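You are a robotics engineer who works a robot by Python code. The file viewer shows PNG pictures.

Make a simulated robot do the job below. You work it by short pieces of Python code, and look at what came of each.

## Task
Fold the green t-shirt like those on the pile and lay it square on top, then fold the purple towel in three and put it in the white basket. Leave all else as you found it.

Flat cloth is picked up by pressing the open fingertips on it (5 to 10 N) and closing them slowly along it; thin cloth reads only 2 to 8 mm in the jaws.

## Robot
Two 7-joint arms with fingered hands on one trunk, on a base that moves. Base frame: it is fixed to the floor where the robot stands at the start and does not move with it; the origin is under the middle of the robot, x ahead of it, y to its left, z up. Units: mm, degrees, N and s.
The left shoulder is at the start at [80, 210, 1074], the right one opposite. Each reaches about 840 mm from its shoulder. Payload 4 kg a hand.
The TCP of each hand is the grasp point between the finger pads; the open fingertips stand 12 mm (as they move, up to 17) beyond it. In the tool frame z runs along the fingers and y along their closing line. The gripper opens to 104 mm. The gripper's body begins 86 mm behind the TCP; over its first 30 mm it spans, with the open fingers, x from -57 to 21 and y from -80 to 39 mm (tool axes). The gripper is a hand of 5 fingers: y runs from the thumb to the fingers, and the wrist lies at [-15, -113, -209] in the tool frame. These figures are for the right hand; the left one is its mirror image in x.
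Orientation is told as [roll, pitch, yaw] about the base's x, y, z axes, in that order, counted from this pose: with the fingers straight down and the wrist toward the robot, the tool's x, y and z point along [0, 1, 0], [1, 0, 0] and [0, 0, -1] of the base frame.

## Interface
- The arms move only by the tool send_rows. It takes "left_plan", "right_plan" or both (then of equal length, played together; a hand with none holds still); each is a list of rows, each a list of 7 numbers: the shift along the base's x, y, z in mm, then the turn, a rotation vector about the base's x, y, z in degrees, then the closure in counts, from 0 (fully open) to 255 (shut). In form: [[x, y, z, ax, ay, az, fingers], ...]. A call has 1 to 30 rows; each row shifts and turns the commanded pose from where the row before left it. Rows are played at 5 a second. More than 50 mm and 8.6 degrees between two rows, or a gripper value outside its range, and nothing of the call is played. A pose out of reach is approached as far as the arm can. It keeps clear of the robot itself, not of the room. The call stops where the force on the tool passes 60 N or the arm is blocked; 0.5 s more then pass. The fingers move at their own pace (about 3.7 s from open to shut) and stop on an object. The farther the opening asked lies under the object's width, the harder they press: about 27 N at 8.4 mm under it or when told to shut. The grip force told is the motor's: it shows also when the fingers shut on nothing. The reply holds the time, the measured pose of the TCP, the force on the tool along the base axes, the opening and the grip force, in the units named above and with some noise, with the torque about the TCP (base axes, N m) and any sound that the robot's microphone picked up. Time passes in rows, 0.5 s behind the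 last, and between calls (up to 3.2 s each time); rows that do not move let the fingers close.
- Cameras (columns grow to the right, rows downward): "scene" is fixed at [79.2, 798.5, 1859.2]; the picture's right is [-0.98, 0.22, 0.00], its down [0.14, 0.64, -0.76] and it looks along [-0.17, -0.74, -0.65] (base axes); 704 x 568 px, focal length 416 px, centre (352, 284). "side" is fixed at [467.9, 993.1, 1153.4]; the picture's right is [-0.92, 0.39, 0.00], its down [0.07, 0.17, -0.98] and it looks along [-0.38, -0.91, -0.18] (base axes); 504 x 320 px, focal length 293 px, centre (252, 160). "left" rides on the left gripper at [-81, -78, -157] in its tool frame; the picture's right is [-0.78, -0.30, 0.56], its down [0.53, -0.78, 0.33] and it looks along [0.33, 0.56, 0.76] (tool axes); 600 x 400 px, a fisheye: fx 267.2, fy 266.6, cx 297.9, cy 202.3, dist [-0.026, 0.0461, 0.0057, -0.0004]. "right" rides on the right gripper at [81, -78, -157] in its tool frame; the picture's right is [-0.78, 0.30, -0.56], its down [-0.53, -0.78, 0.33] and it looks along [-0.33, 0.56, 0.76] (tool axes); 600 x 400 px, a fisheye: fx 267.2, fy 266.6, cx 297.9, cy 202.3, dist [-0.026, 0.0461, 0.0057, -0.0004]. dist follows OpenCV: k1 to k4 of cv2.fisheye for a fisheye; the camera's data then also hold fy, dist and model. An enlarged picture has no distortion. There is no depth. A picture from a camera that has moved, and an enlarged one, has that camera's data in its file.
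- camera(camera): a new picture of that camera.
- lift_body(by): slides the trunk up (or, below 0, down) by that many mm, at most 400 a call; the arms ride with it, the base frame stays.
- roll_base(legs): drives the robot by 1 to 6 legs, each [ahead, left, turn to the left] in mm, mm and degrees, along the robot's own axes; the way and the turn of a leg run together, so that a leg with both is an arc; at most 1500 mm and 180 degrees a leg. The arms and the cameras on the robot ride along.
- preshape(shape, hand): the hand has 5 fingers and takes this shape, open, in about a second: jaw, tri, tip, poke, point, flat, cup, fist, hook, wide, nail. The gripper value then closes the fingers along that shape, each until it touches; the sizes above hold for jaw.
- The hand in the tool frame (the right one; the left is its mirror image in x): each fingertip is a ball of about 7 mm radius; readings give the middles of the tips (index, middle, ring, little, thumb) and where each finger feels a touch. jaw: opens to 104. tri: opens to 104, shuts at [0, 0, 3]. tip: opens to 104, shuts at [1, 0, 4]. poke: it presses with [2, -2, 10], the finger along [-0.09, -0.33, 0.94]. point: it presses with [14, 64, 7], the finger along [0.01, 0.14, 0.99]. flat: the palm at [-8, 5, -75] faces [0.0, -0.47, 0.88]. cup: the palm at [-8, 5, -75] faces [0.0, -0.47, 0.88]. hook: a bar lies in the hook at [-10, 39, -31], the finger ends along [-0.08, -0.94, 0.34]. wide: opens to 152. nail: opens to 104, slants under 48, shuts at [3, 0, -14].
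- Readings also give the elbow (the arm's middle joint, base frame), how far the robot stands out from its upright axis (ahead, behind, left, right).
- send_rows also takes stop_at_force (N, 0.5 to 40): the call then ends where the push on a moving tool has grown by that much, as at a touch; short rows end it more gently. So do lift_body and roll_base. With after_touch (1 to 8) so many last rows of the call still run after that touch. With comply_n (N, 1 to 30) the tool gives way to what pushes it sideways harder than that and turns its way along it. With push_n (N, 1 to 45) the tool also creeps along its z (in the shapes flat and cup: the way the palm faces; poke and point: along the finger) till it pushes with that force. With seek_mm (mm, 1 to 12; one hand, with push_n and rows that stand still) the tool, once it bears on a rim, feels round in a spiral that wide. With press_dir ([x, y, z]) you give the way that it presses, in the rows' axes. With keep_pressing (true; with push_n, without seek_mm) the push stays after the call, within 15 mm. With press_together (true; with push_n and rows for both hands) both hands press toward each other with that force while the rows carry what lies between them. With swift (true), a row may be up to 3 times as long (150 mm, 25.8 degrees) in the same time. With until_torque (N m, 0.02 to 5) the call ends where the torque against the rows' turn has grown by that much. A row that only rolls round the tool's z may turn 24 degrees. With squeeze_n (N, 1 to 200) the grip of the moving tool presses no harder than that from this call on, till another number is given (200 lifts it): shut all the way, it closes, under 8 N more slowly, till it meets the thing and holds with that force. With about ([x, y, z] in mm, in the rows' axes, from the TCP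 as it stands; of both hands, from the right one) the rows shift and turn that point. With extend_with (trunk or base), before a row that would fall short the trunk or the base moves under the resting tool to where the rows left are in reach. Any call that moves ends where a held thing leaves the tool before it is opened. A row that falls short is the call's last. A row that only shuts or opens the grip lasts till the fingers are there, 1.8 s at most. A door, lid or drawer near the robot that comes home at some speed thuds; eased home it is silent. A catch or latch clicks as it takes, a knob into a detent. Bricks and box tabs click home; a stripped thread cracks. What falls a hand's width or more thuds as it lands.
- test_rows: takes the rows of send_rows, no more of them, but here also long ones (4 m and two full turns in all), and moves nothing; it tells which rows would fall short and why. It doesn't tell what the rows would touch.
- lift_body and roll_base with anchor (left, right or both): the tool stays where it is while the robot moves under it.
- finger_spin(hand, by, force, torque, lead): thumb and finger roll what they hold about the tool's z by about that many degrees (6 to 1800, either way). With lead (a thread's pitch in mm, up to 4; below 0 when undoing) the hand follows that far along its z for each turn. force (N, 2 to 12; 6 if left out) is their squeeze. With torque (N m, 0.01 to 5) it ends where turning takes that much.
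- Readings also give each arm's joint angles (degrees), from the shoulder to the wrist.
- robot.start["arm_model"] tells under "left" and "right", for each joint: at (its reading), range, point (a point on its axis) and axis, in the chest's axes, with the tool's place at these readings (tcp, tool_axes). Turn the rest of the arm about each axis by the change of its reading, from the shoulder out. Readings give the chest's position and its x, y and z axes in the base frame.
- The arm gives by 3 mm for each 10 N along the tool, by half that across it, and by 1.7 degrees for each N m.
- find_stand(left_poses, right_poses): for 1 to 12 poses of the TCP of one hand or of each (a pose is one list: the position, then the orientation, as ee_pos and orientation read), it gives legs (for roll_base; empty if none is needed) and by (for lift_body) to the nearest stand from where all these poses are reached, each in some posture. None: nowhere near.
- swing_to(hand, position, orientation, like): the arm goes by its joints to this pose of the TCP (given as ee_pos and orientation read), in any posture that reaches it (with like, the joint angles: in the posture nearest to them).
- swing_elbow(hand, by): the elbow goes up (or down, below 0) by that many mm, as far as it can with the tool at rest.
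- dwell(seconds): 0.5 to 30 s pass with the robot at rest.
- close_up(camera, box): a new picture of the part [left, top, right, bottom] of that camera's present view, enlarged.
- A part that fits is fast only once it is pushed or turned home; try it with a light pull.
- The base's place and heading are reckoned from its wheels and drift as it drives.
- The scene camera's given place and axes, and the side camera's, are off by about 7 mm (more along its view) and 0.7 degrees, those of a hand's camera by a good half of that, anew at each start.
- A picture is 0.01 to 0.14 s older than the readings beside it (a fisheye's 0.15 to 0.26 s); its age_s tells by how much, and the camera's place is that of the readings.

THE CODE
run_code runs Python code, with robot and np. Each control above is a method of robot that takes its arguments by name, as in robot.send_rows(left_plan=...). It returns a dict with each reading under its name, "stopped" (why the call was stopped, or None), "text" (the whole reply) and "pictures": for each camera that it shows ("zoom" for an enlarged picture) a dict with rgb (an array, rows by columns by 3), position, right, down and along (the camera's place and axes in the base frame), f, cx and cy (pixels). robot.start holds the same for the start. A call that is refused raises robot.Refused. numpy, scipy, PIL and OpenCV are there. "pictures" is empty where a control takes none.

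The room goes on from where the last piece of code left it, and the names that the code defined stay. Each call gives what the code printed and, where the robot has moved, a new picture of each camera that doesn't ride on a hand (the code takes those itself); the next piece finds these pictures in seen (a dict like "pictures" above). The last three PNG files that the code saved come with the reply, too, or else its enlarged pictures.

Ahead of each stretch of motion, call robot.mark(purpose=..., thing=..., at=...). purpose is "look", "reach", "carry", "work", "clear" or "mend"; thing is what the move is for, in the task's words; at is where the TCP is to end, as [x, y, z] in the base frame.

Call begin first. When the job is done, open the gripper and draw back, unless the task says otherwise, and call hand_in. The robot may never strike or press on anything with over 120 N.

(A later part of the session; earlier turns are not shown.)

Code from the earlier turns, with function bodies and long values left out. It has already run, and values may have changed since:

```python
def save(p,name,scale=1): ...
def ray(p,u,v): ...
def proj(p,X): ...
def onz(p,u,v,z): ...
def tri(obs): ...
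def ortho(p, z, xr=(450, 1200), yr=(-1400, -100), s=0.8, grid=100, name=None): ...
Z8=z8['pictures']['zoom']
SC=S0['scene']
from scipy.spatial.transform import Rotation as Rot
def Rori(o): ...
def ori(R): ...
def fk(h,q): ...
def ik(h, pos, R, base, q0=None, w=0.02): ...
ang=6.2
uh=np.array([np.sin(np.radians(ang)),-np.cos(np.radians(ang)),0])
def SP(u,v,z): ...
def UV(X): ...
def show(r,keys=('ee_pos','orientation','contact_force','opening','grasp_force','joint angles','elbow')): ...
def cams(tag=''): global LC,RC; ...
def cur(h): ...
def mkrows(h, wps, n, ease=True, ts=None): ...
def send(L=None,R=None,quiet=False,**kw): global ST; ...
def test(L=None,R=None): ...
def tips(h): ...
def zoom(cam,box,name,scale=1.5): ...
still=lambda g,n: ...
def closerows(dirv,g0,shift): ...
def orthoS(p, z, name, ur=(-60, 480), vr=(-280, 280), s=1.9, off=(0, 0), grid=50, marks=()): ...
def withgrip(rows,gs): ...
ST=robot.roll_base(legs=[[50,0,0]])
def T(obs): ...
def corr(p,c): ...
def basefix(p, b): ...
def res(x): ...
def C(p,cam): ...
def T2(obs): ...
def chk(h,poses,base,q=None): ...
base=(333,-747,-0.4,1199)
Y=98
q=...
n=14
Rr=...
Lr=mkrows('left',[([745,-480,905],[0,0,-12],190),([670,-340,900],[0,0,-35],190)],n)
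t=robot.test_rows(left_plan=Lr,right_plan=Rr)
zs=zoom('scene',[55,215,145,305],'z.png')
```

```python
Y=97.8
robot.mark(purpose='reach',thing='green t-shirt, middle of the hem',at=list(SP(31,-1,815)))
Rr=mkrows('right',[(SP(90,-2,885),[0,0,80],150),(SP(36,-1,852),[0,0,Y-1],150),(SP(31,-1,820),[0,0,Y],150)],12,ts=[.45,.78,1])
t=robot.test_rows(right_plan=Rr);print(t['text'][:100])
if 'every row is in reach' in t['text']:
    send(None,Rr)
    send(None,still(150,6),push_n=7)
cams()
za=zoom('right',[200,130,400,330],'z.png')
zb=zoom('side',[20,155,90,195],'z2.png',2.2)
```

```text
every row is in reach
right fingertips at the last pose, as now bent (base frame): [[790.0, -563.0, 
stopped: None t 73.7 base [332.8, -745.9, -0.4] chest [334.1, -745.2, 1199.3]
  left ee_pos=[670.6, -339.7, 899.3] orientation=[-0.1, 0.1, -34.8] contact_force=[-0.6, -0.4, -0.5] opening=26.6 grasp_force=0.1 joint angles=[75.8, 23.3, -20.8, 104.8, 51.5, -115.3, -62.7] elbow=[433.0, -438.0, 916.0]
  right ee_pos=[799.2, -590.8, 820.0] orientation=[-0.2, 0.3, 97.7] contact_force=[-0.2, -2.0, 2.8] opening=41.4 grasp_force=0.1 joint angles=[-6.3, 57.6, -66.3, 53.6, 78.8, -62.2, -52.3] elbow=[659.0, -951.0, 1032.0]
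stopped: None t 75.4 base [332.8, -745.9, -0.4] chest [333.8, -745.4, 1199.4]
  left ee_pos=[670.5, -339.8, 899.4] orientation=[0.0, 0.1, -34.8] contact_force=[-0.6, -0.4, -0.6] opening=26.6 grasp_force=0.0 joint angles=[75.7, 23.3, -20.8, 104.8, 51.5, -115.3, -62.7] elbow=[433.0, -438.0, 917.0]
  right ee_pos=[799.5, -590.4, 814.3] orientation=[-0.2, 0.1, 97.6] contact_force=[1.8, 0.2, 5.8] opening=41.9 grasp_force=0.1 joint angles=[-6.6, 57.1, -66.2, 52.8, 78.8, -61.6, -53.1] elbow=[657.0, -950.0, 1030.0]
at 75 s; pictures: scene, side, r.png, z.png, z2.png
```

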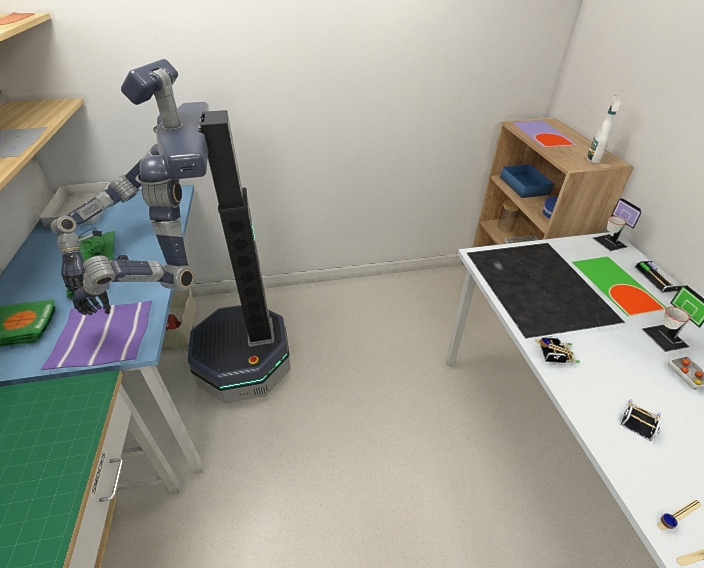

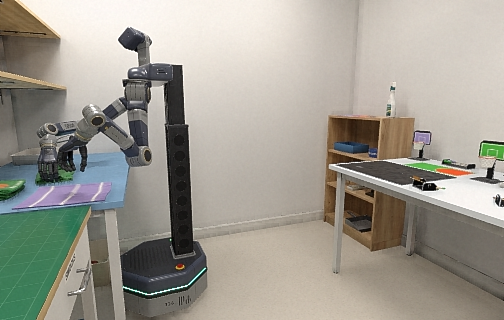

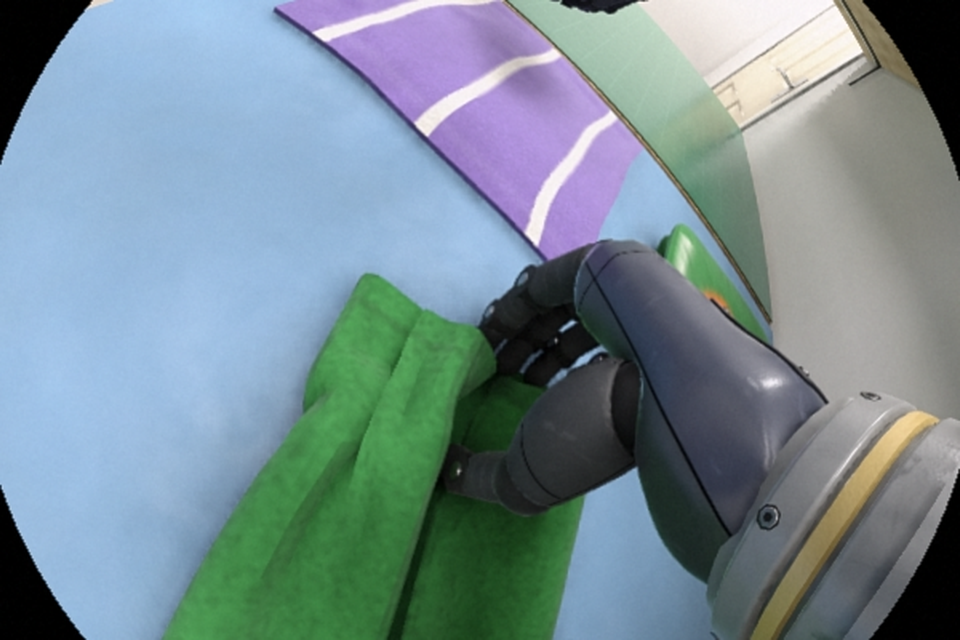

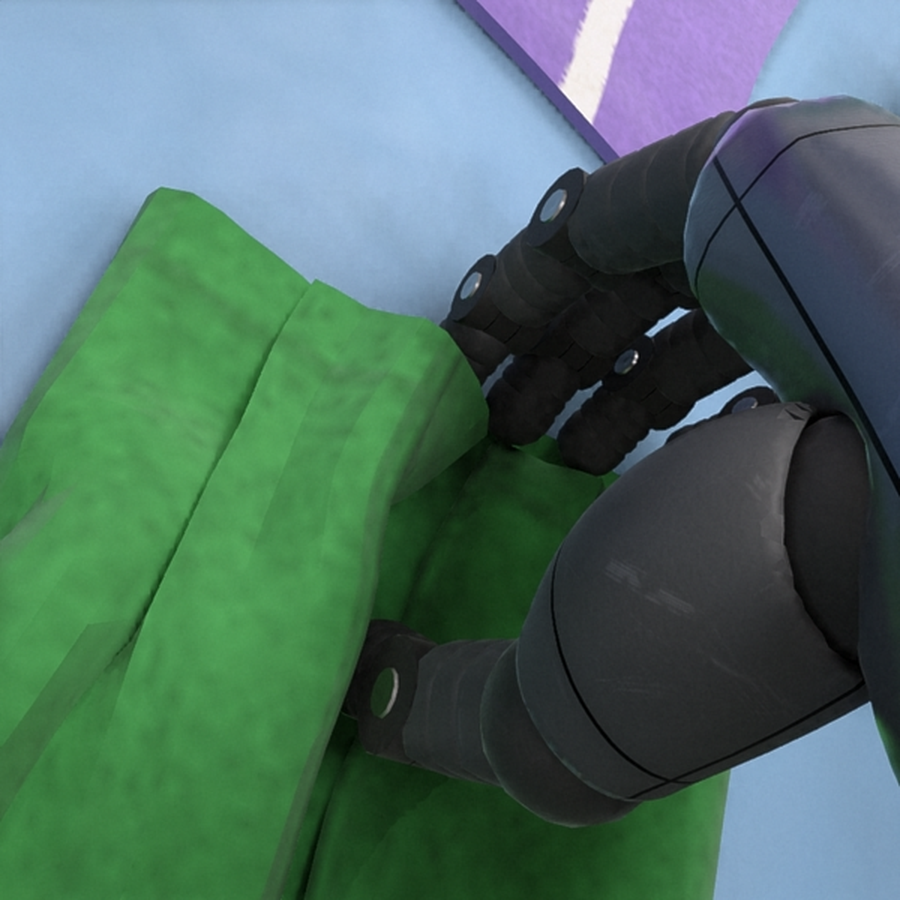

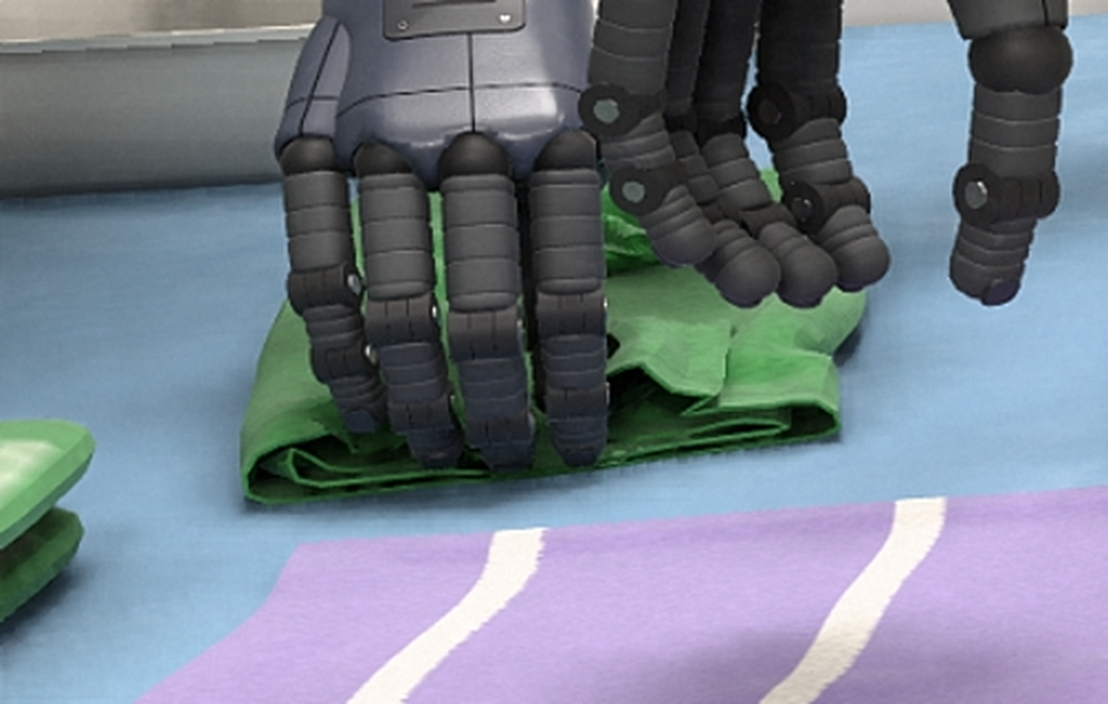

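```python
robot.mark(purpose='work',thing='green t-shirt, pinch the hem',at=list(SP(49,-1,814)))
cr=closerows(uh,150,18)
send(None,cr,push_n=7)
print(ST['right_fingertips'])
cams()
za=zoom('right',[200,130,400,330],'z.png')
zb=zoom('side',[20,155,90,195],'z2.png',2.2)
```

```text
stopped: None t 78.1 base [332.8, -745.9, -0.4] chest [333.4, -745.5, 1199.3]
  left ee_pos=[670.4, -339.9, 899.4] orientation=[0.0, 0.1, -34.8] contact_force=[-0.9, 0.1, -0.4] opening=26.6 grasp_force=0.1 joint angles=[75.7, 23.3, -20.8, 104.7, 51.5, -115.2, -62.7] elbow=[433.0, -438.0, 916.0]
  right ee_pos=[801.8, -608.0, 813.3] orientation=[-0.1, -0.1, 97.6] contact_force=[2.9, -0.1, 8.4] opening=3.8 grasp_force=27.0 joint angles=[-3.5, 55.9, -66.1, 54.8, 78.6, -62.8, -54.4] elbow=[654.0, -964.0, 1025.0]
[[8.1, 10.5, 3.2], [-11.2, 3.6, 0.7], [-28.1, 5.2, -0.1], [-42.8, 7.0, -12.5], [0.8, 7.1, -4.1]]
at 79 s; pictures: scene, side, r.png, z.png, z2.png
```

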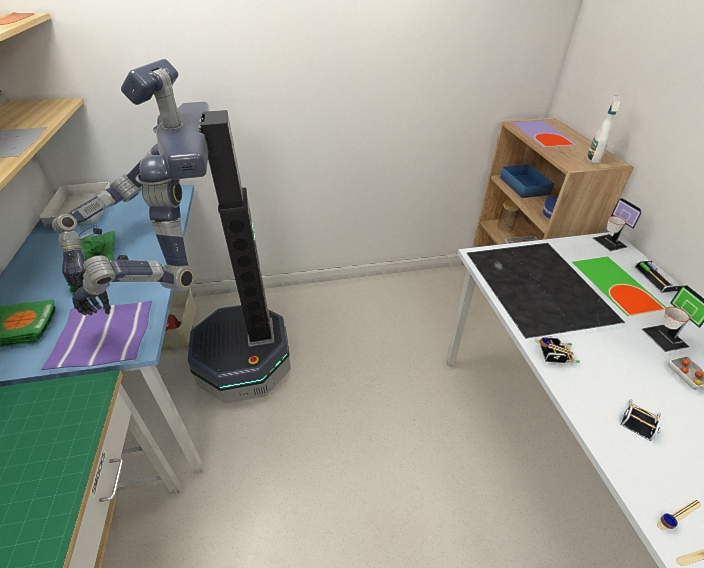

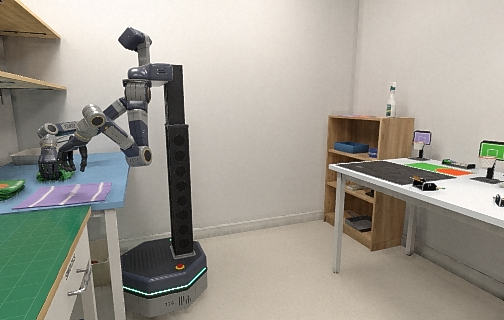

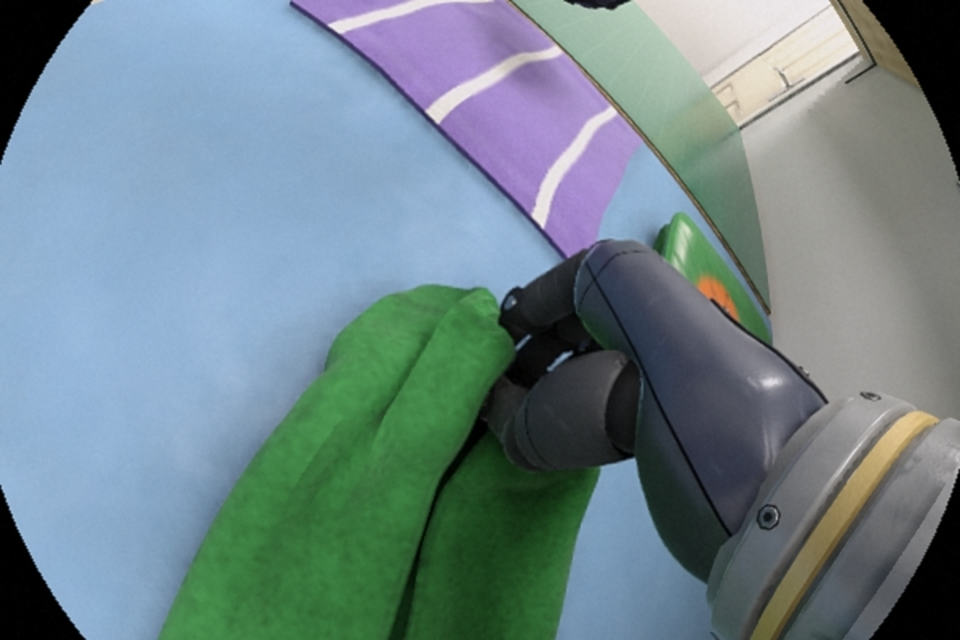

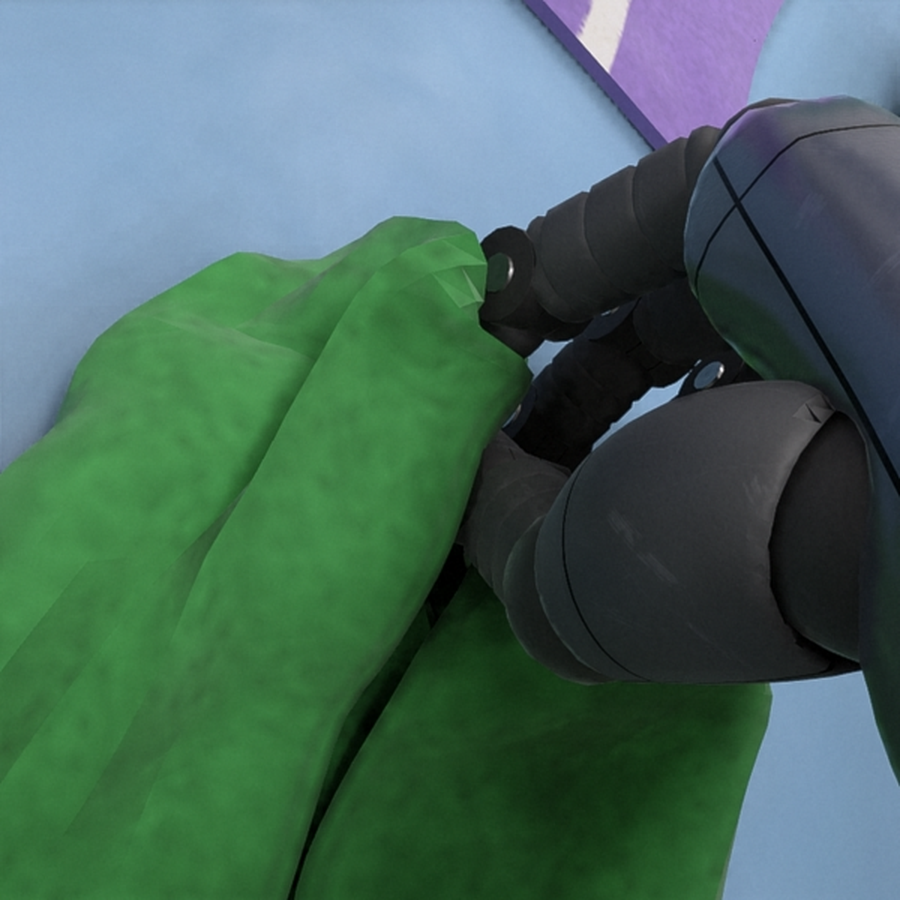

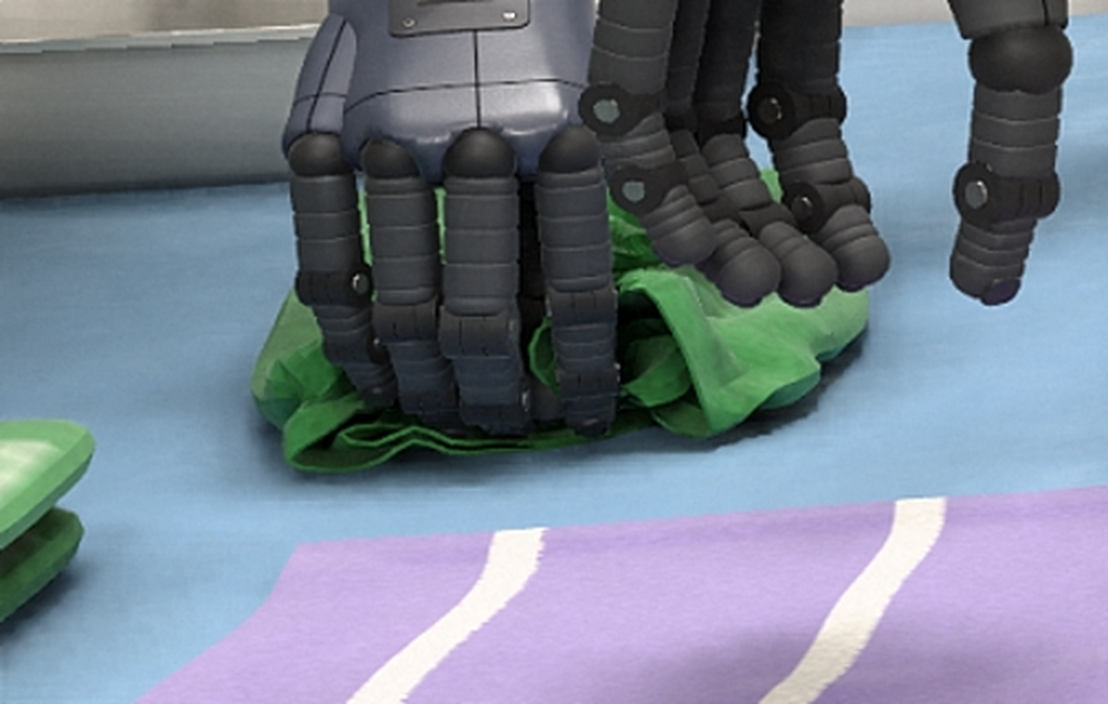

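```python
robot.mark(purpose='work',thing='green t-shirt, fold the hem up to the collar',at=list(SP(395,12,845)))
Rr=mkrows('right',[(SP(62,0,840),[0,-2,Y],255),(SP(110,1,895),[0,-8,Y],255)],9)
send(None,Rr)
print(ST['right_fingertips'])
cams()
zb=zoom('side',[15,130,105,200],'z2.png',2.2)
```

```text
stopped: None t 81.6 base [332.8, -745.9, -0.4] chest [334.1, -745.7, 1199.7]
  left ee_pos=[670.6, -339.8, 899.4] orientation=[-0.1, 0.1, -34.8] contact_force=[-0.3, 0.8, -0.1] opening=26.6 grasp_force=0.0 joint angles=[75.8, 23.2, -20.8, 104.7, 51.5, -115.2, -62.8] elbow=[433.0, -438.0, 917.0]
  right ee_pos=[810.6, -670.2, 891.9] orientation=[0.1, -7.8, 97.8] contact_force=[1.1, -1.0, 0.8] opening=0.6 grasp_force=27.4 joint angles=[11.4, 55.9, -62.0, 68.8, 84.1, -72.3, -56.1] elbow=[643.0, -1025.0, 1024.0]
[[6.3, 5.3, 3.3], [-13.6, 4.9, 2.6], [-28.0, 3.0, -0.1], [-42.3, 4.5, -12.4], [-3.9, 10.1, -4.7]]
at 82 s; pictures: scene, side, l.png, r.png, z2.png
```

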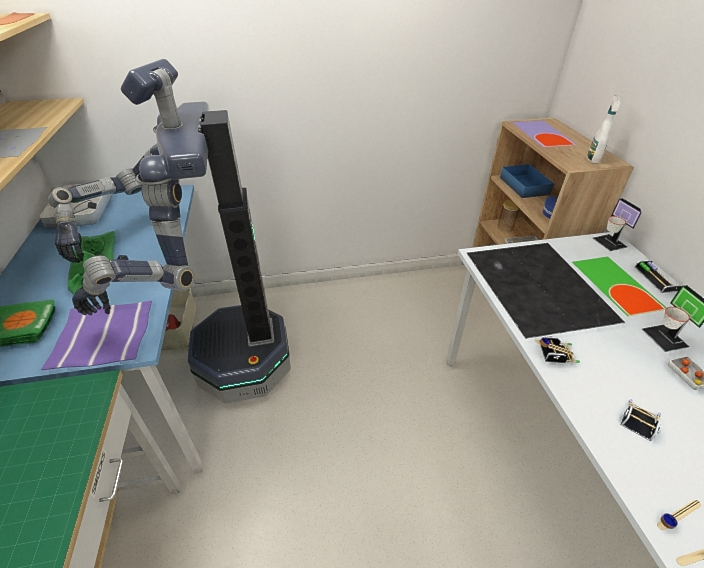

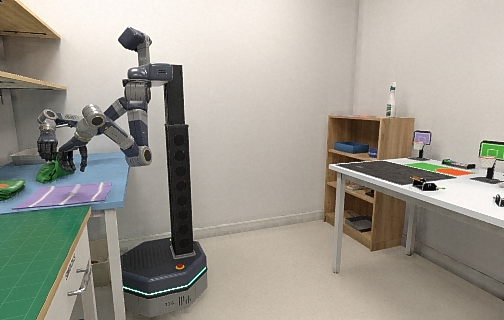

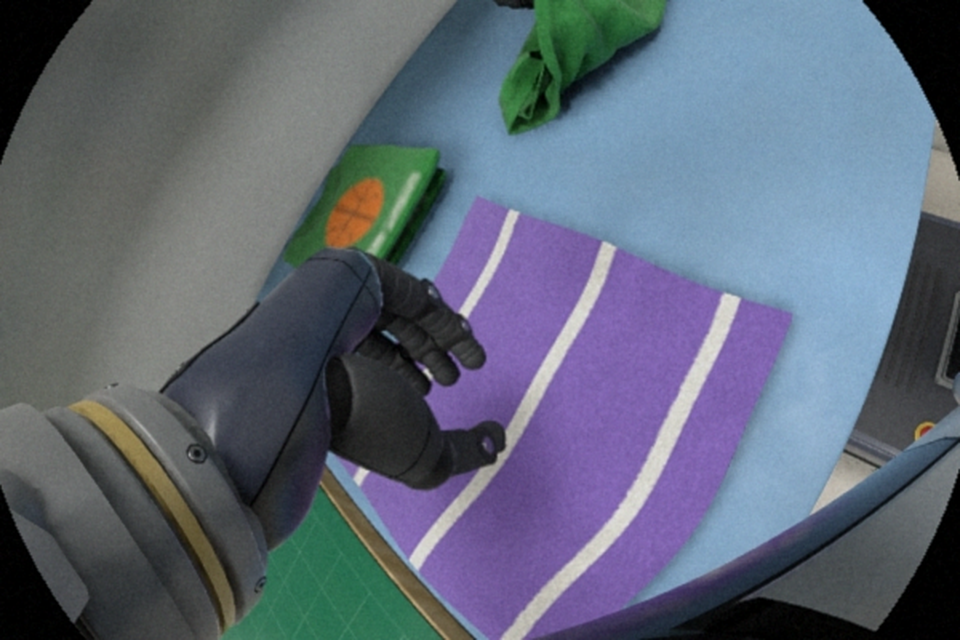

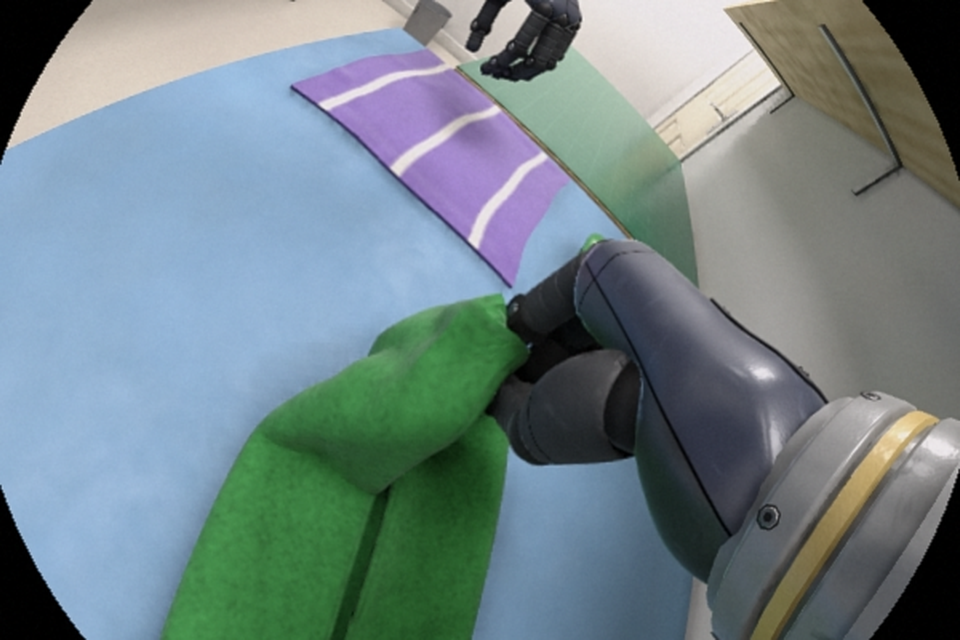

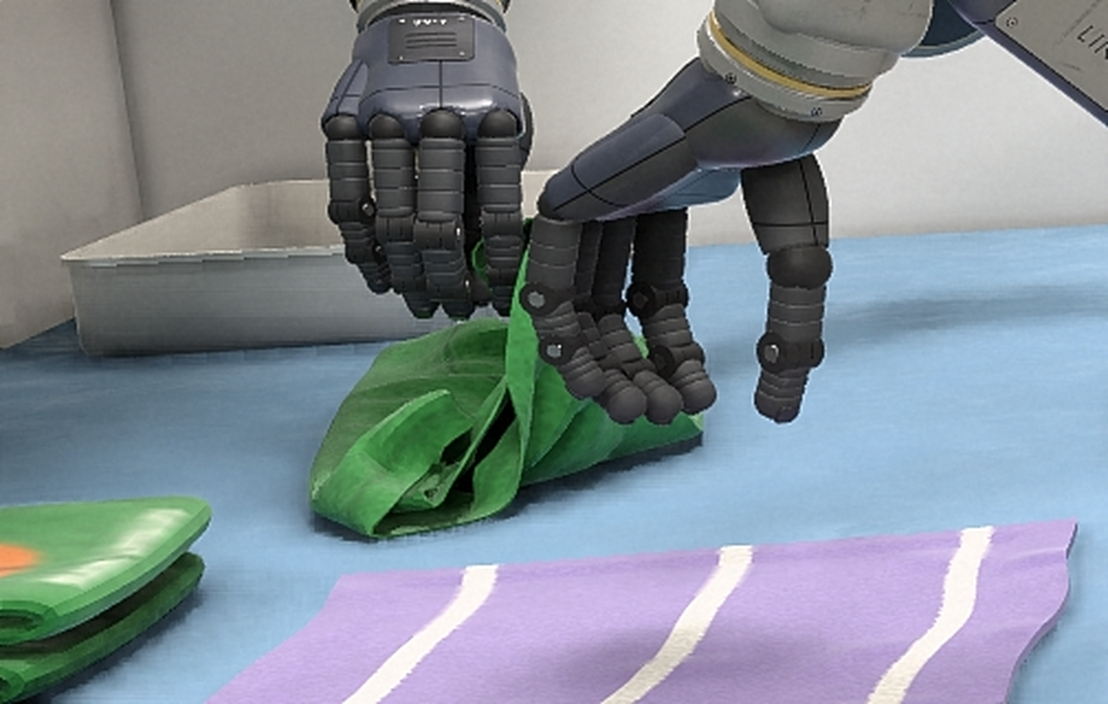

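```python
robot.mark(purpose='mend',thing='green t-shirt, hem held by one flap only',at=list(SP(38,-6,817)))
Rr=mkrows('right',[(SP(58,-3,845),[0,-2,Y],255),(SP(38,-6,818),[0,0,Y],255)],9)
send(None,Rr)
cams()
zb=zoom('side',[20,155,90,195],'z2.png',2.2)
```

```text
stopped: None t 84.2 base [332.8, -745.9, -0.4] chest [334.1, -745.4, 1199.5]
  left ee_pos=[670.6, -339.9, 899.4] orientation=[-0.1, 0.1, -34.8] contact_force=[-0.3, 0.9, 0.0] opening=26.6 grasp_force=0.0 joint angles=[75.8, 23.3, -20.8, 104.8, 51.5, -115.3, -62.7] elbow=[433.0, -438.0, 917.0]
  right ee_pos=[795.0, -598.1, 817.9] orientation=[-0.1, -0.1, 97.7] contact_force=[0.7, -2.3, 1.6] opening=0.6 grasp_force=27.0 joint angles=[-4.4, 56.4, -66.7, 55.8, 78.3, -62.4, -52.1] elbow=[655.0, -960.0, 1027.0]
at 84 s; pictures: scene, side, l.png, r.png, z2.png
```

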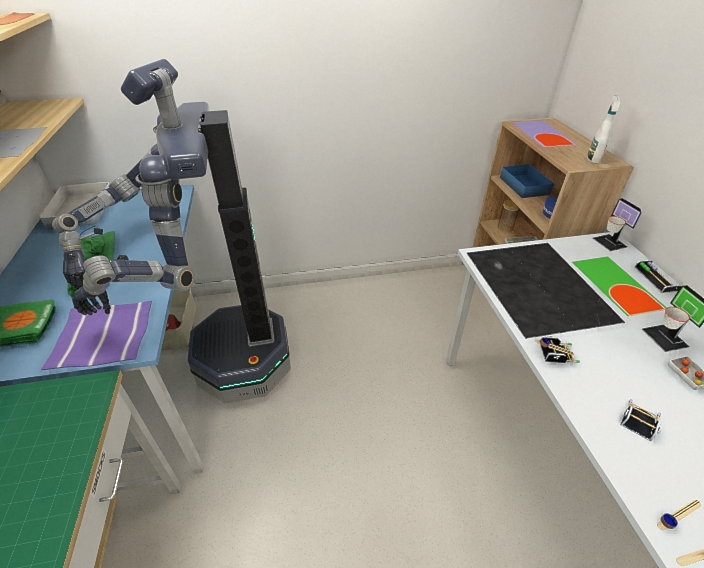

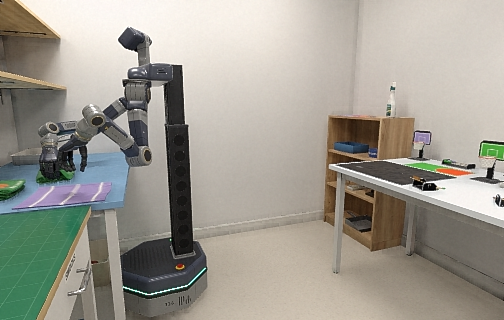

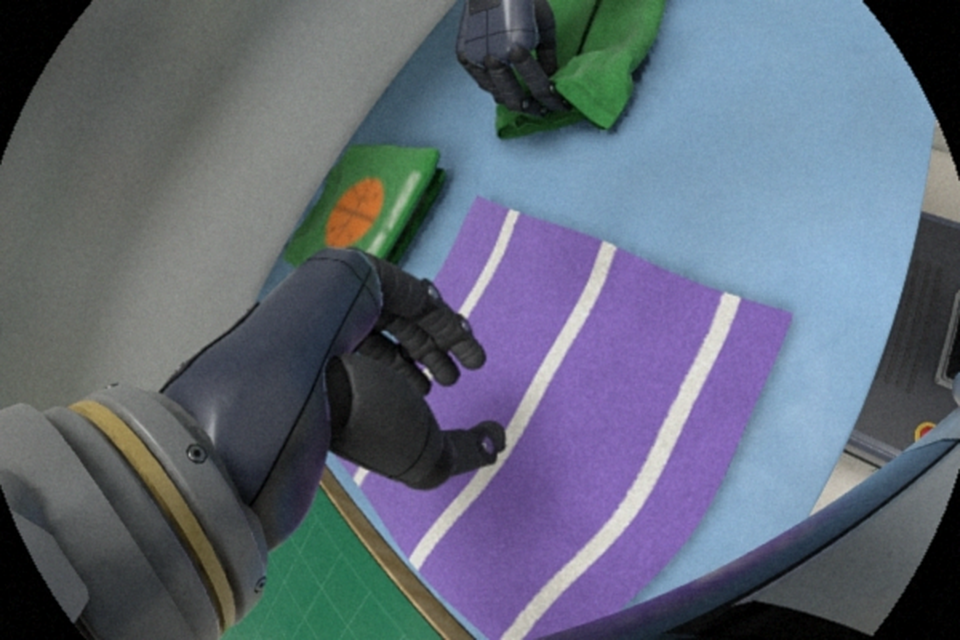

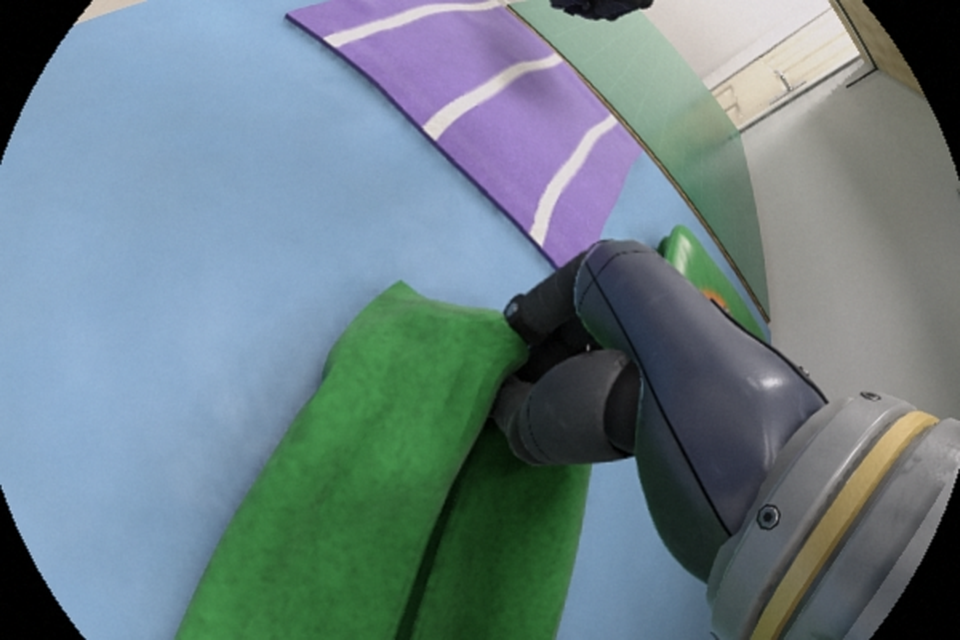

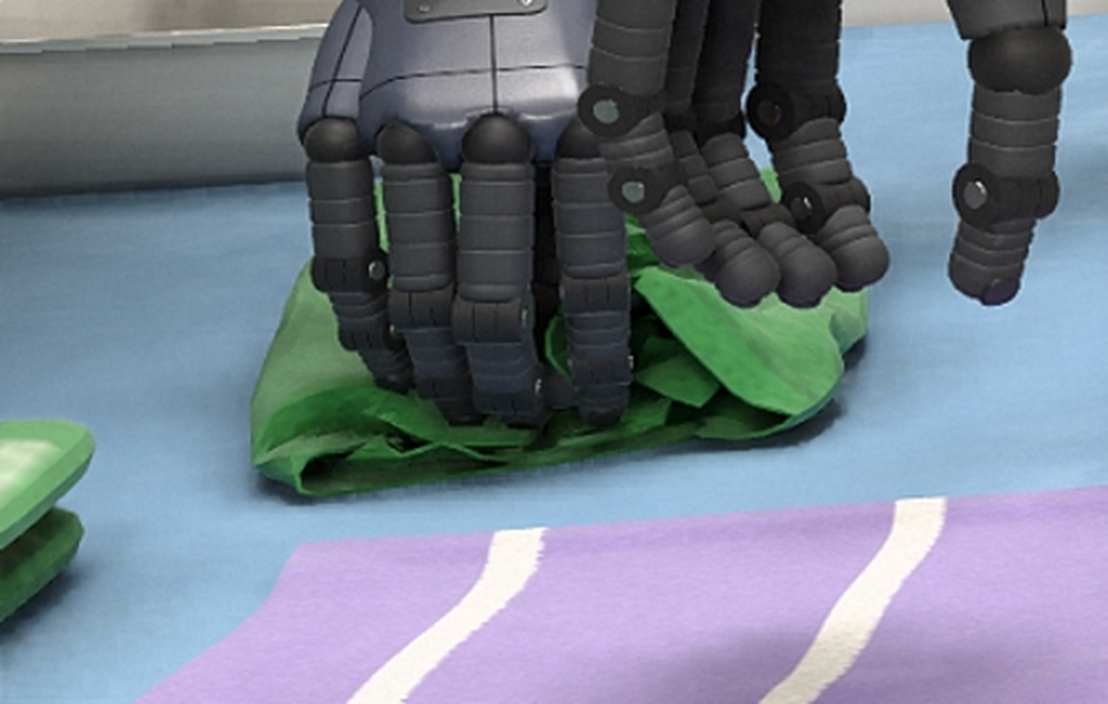

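```python
robot.mark(purpose='clear',thing='green t-shirt, hem',at=list(SP(20,45,875)))
n=14
Rr=mkrows('right',[(SP(10,-8,818),[0,0,Y],150),(SP(2,-6,845),[0,0,Y],140),(SP(18,45,875),[0,0,Y],130)],n,ease=False,ts=[7/14,10/14,1])
withgrip(Rr,[200,190,178,166,155,150,150,140,140,130,130,130,130,130])
send(None,Rr)
cams()
zb=zoom('side',[20,155,90,195],'z2.png',2.2)
orthoS(C(RC,'right'),812,'o1.png',marks=(-74,80),vr=(-160,160),ur=(-60,300),s=2.6);save(LC,'l.png',1.6)
```

```text
stopped: None t 87.5 base [332.8, -745.9, -0.4] chest [334.4, -745.0, 1199.5]
  left ee_pos=[670.7, -339.6, 899.3] orientation=[0.0, 0.1, -34.8] contact_force=[-0.3, 0.8, -0.1] opening=26.6 grasp_force=0.0 joint angles=[75.8, 23.2, -20.8, 104.9, 51.5, -115.3, -62.7] elbow=[433.0, -438.0, 917.0]
  right ee_pos=[844.2, -572.7, 874.6] orientation=[0.1, 0.0, 98.3] contact_force=[0.4, -0.4, 0.1] opening=50.1 grasp_force=0.1 joint angles=[-13.7, 67.0, -59.2, 39.9, 82.9, -68.1, -57.8] elbow=[678.0, -913.0, 1073.0]
at 87 s; pictures: scene, side, z2.png, o1.png, l.png
```

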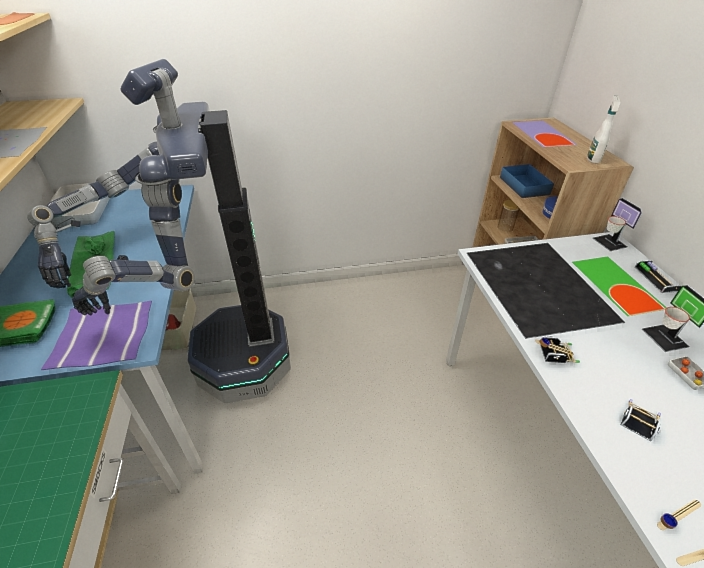

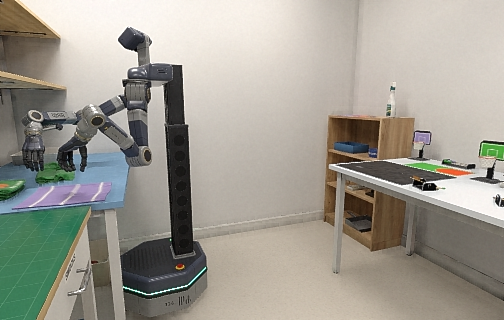

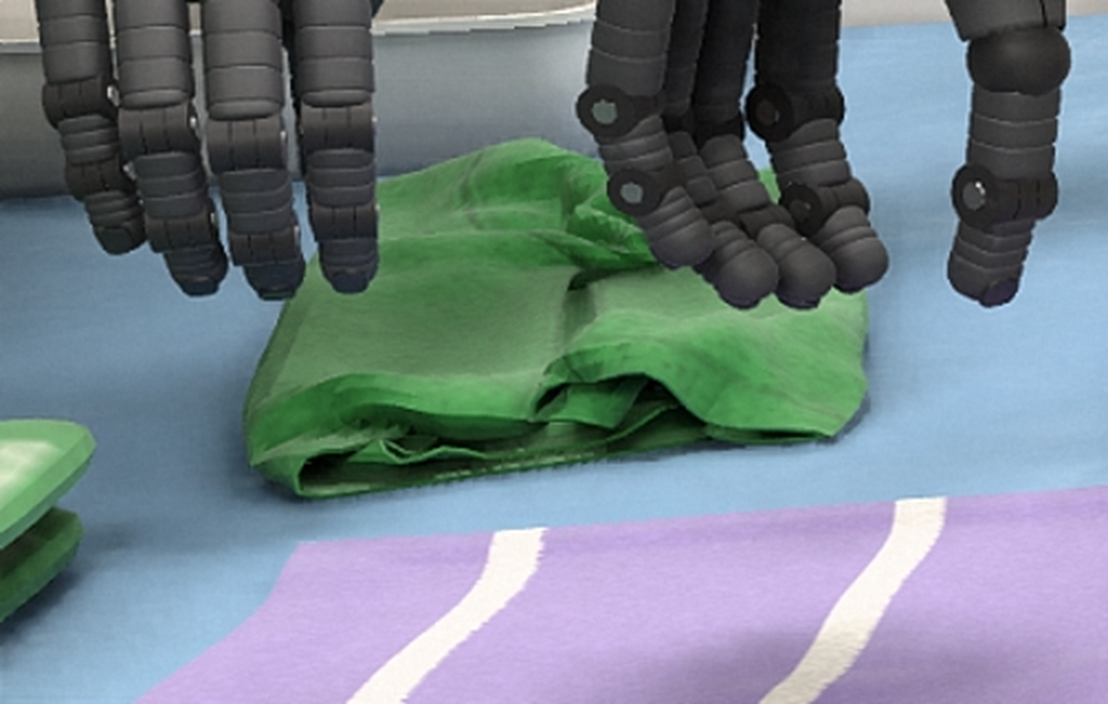

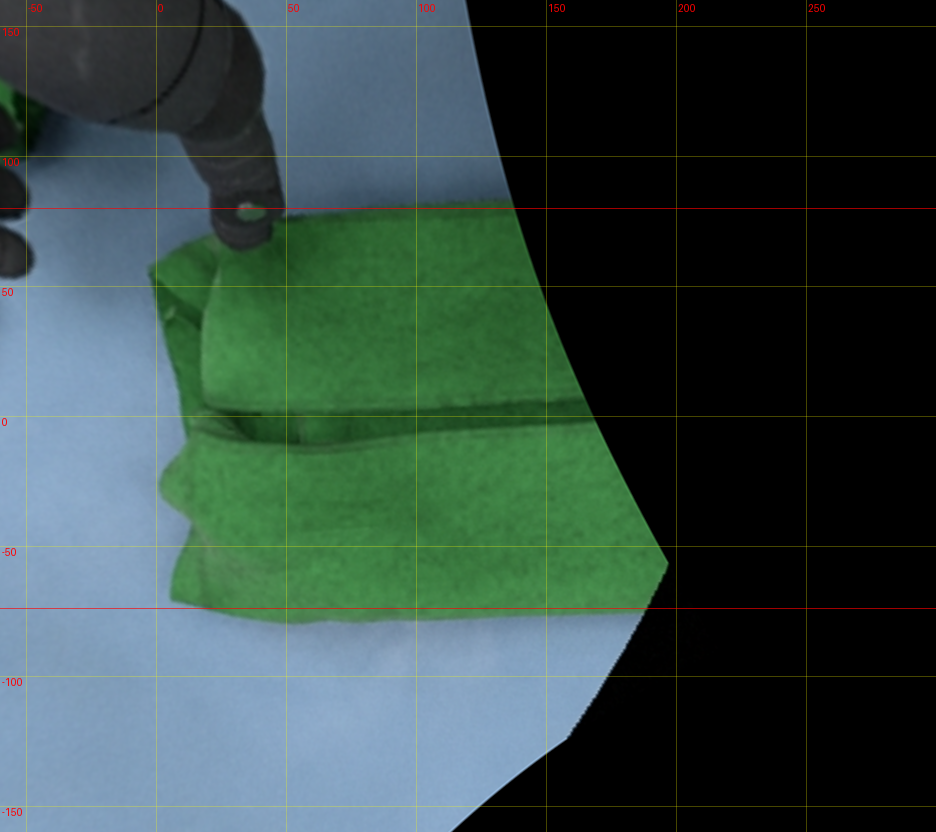

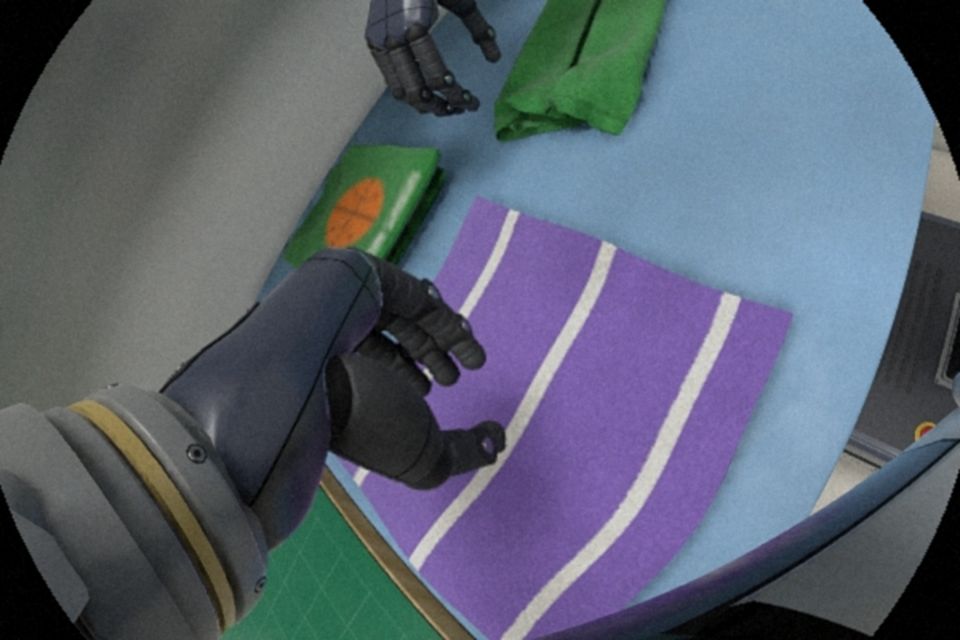

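```python
YL=-82.2
base=(333,-746,-0.4,1199)
print(ST['left_joint angles'])
q=chk('left',[([720,-480,890],[0,0,-60]),(SP(36,-63,850),[0,0,YL]),(SP(36,-63,814),[0,0,YL]),(SP(215,-66,965),[0,12,YL]),(SP(380,-60,845),[0,22,YL]),(SP(430,-60,845),[0,8,YL])],base)
q=chk('right',[(SP(35,57,814),[0,0,Y]),(SP(215,72,965),[0,-12,Y]),(SP(380,85,845),[0,-22,Y]),(SP(430,85,845),[0,-8,Y])],base)
Lr=mkrows('left',[([712,-500,885],[0,0,-65],150),(SP(33,-63,850),[0,0,YL],150),(SP(36,-63,818),[0,0,YL],150)],14,ts=[.45,.8,1])
Rr=mkrows('right',[(SP(28,55,862),[0,-2,Y],150),(SP(35,57,845),[0,-3,Y],150),(SP(35,57,818),[0,-3,Y],150)],14,ts=[.45,.8,1])
def delta(h,wps):
    # long rows for test only
    p,o=wps[0];rows=[]
    for p2,o2 in wps[1:]:
        rows.append(list(np.array(p2)-np.array(p))+list(np.degrees(Rot.from_matrix(Rori(o2)@Rori(o).T).as_rotvec()))+[255]);p,o=p2,o2
    return [[float(x) for x in r_[:6]]+[255] for r_ in rows]
Lx=delta('left',[(SP(36,-63,818),[0,0,YL]),(SP(120,-64,890),[0,5,YL]),(SP(215,-66,965),[0,12,YL]),(SP(380,-60,845),[0,22,YL]),(SP(430,-60,845),[0,8,YL])])
Rx=delta('right',[(SP(35,57,818),[0,-3,Y]),(SP(120,64,890),[0,-5,Y]),(SP(215,72,965),[0,-12,Y]),(SP(380,85,845),[0,-22,Y]),(SP(430,85,845),[0,-8,Y])])
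t=robot.test_rows(left_plan=Lr+Lx,right_plan=Rr+Rx);print(t['text'])
```

```text
[75.8, 23.2, -20.8, 104.9, 51.5, -115.3, -62.7]
   left [ 720 -480  890] [0, 0, -60] err 0.0 [  59.   21.  -33.  107.   53. -111.  -60.] elbow [ 452. -449.  913.] wrist [ 676. -374. 1099.]
   left [ 739. -603.  850.] [0, 0, -82.2] err 0.0 [  43.   22.  -43.   99.   53. -102.  -65.] elbow [ 476. -458.  915.] wrist [ 738. -488. 1059.]
   left [ 739. -603.  814.] [0, 0, -82.2] err 0.0 [ 44.  18. -44.  96.  50. -99. -70.] elbow [ 461. -469.  909.] wrist [ 738. -488. 1023.]
   left [ 755. -781.  965.] [0, 12, -82.2] err 0.0 [   1.   51.  -40.   91.   51. -105.  -23.] elbow [ 636. -520.  999.] wrist [ 761. -712. 1193.]
   left [ 779. -944.  845.] [0, 22, -82.2] err 0.0 [-30.  63. -45.  40.  45. -80. -24.] elbow [ 643. -655. 1049.] wrist [ 790. -916. 1082.]
   left [ 784. -994.  845.] [0, 8, -82.2] err 0.0 [-30.  60. -42.  42.  48. -67. -27.] elbow [ 635. -653. 1035.] wrist [ 788. -909. 1068.]
   right [ 858. -589.  814.] [0, 0, 97.8] err 0.0 [-16.  64. -58.  29.  85. -64. -69.] elbow [ 669. -902. 1057.] wrist [ 888. -699. 1023.]
   right [ 892. -766.  965.] [0, -12, 97.8] err 0.0 [ 15.  66. -50.  52.  93. -87. -71.] elbow [  666. -1041.  1069.] wrist [ 928. -917. 1146.]
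   right [ 923. -929.  845.] [0, -22, 97.8] err 9.1 [  17.   69.  -46.    5.   98.  -97. -117.] elbow [  667. -1051.  1078.] wrist [  952. -1106.  1001.]
   right [ 928. -978.  845.] [0, -8, 97.8] err 1.1 [  18.   73.  -52.    5.   92.  -95. -116.] elbow [  673. -1059.  1098.] wrist [  961. -1116.  1037.]
right hand would fall short: row 17 (row 17: joint 4 at its end (1 is at the shoulder); short by 11.0 mm and 1.0 degrees; another posture of the arm reaches the last pose; with extend_with the robot looks for a place from which the rows are in reach)
left fingertips at the last pose, as now bent (base frame): [[780.0, -1014.0, 838.0], [797.0, -1012.0, 838.0], [813.0, -1011.0, 842.0], [829.0, -1013.0, 854.0], [781.0, -972.0, 845.0]]
right fingertips at the last pose, as now bent (base frame): [[918.0, -948.0, 846.0], [935.0, -945.0, 846.0], [952.0, -943.0, 849.0], [967.0, -941.0, 862.0], [933.0, -1011.0, 838.0]]
at 87 s; pictures: scene, side
```

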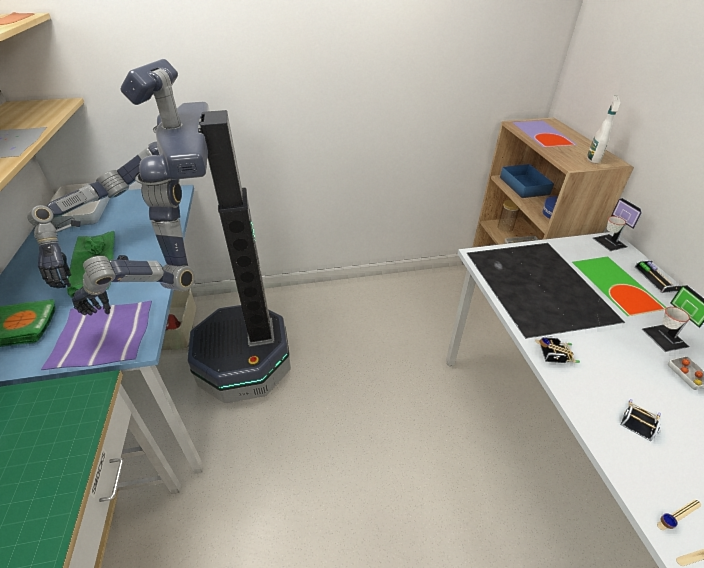

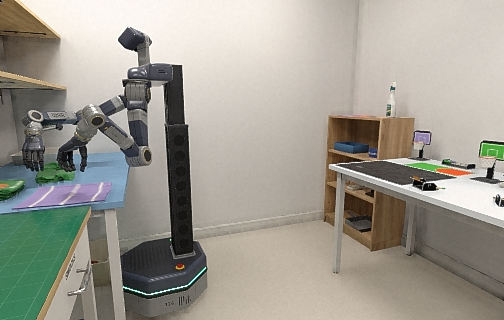

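```python
robot.mark(purpose='reach',thing='green t-shirt, both hem corners',at=list(SP(35,57,815)))
send(Lr,Rr)
send(still(150,6),still(150,6),push_n=7)
print(tips('left'),tips('right'))
cams()
zb=zoom('side',[20,155,90,195],'z2.png',2.2)
```

```text
stopped: None t 90.7 base [332.8, -745.9, -0.4] chest [334.5, -745.8, 1199.2]
  left ee_pos=[738.8, -602.6, 817.9] orientation=[0.1, 0.0, -82.4] contact_force=[-2.2, -0.3, 1.8] opening=42.0 grasp_force=0.1 joint angles=[46.9, 18.4, -46.3, 97.0, 50.7, -99.0, -70.0] elbow=[460.0, -469.0, 910.0]
  right ee_pos=[857.9, -589.5, 818.5] orientation=[-0.1, -2.9, 97.5] contact_force=[0.4, -1.2, 3.9] opening=42.4 grasp_force=0.2 joint angles=[-13.5, 62.5, -58.2, 32.5, 86.7, -63.1, -68.9] elbow=[668.0, -916.0, 1052.0]
stopped: None t 92.4 base [332.8, -745.9, -0.4] chest [333.7, -746.0, 1199.2]
  left ee_pos=[738.1, -603.0, 815.0] orientation=[0.3, -0.3, -82.4] contact_force=[-1.7, 0.1, 5.3] opening=42.6 grasp_force=0.1 joint angles=[47.2, 17.9, -46.3, 96.7, 50.5, -98.5, -70.8] elbow=[458.0, -470.0, 910.0]
  right ee_pos=[858.3, -589.0, 817.0] orientation=[-0.2, -2.8, 97.4] contact_force=[1.4, -1.6, 6.4] opening=42.9 grasp_force=0.0 joint angles=[-13.9, 62.7, -58.0, 31.6, 86.7, -62.9, -69.4] elbow=[668.0, -914.0, 1052.0]
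[[ 736. -633.  811.]
 [ 752. -630.  811.]
 [ 770. -628.  815.]
 [ 785. -629.  826.]
 [ 735. -574.  813.]] [[ 849. -562.  815.]
 [ 866. -560.  813.]
 [ 882. -556.  817.]
 [ 897. -554.  831.]
 [ 862. -618.  812.]]
at 92 s; pictures: scene, side, l.png, r.png, z2.png
```

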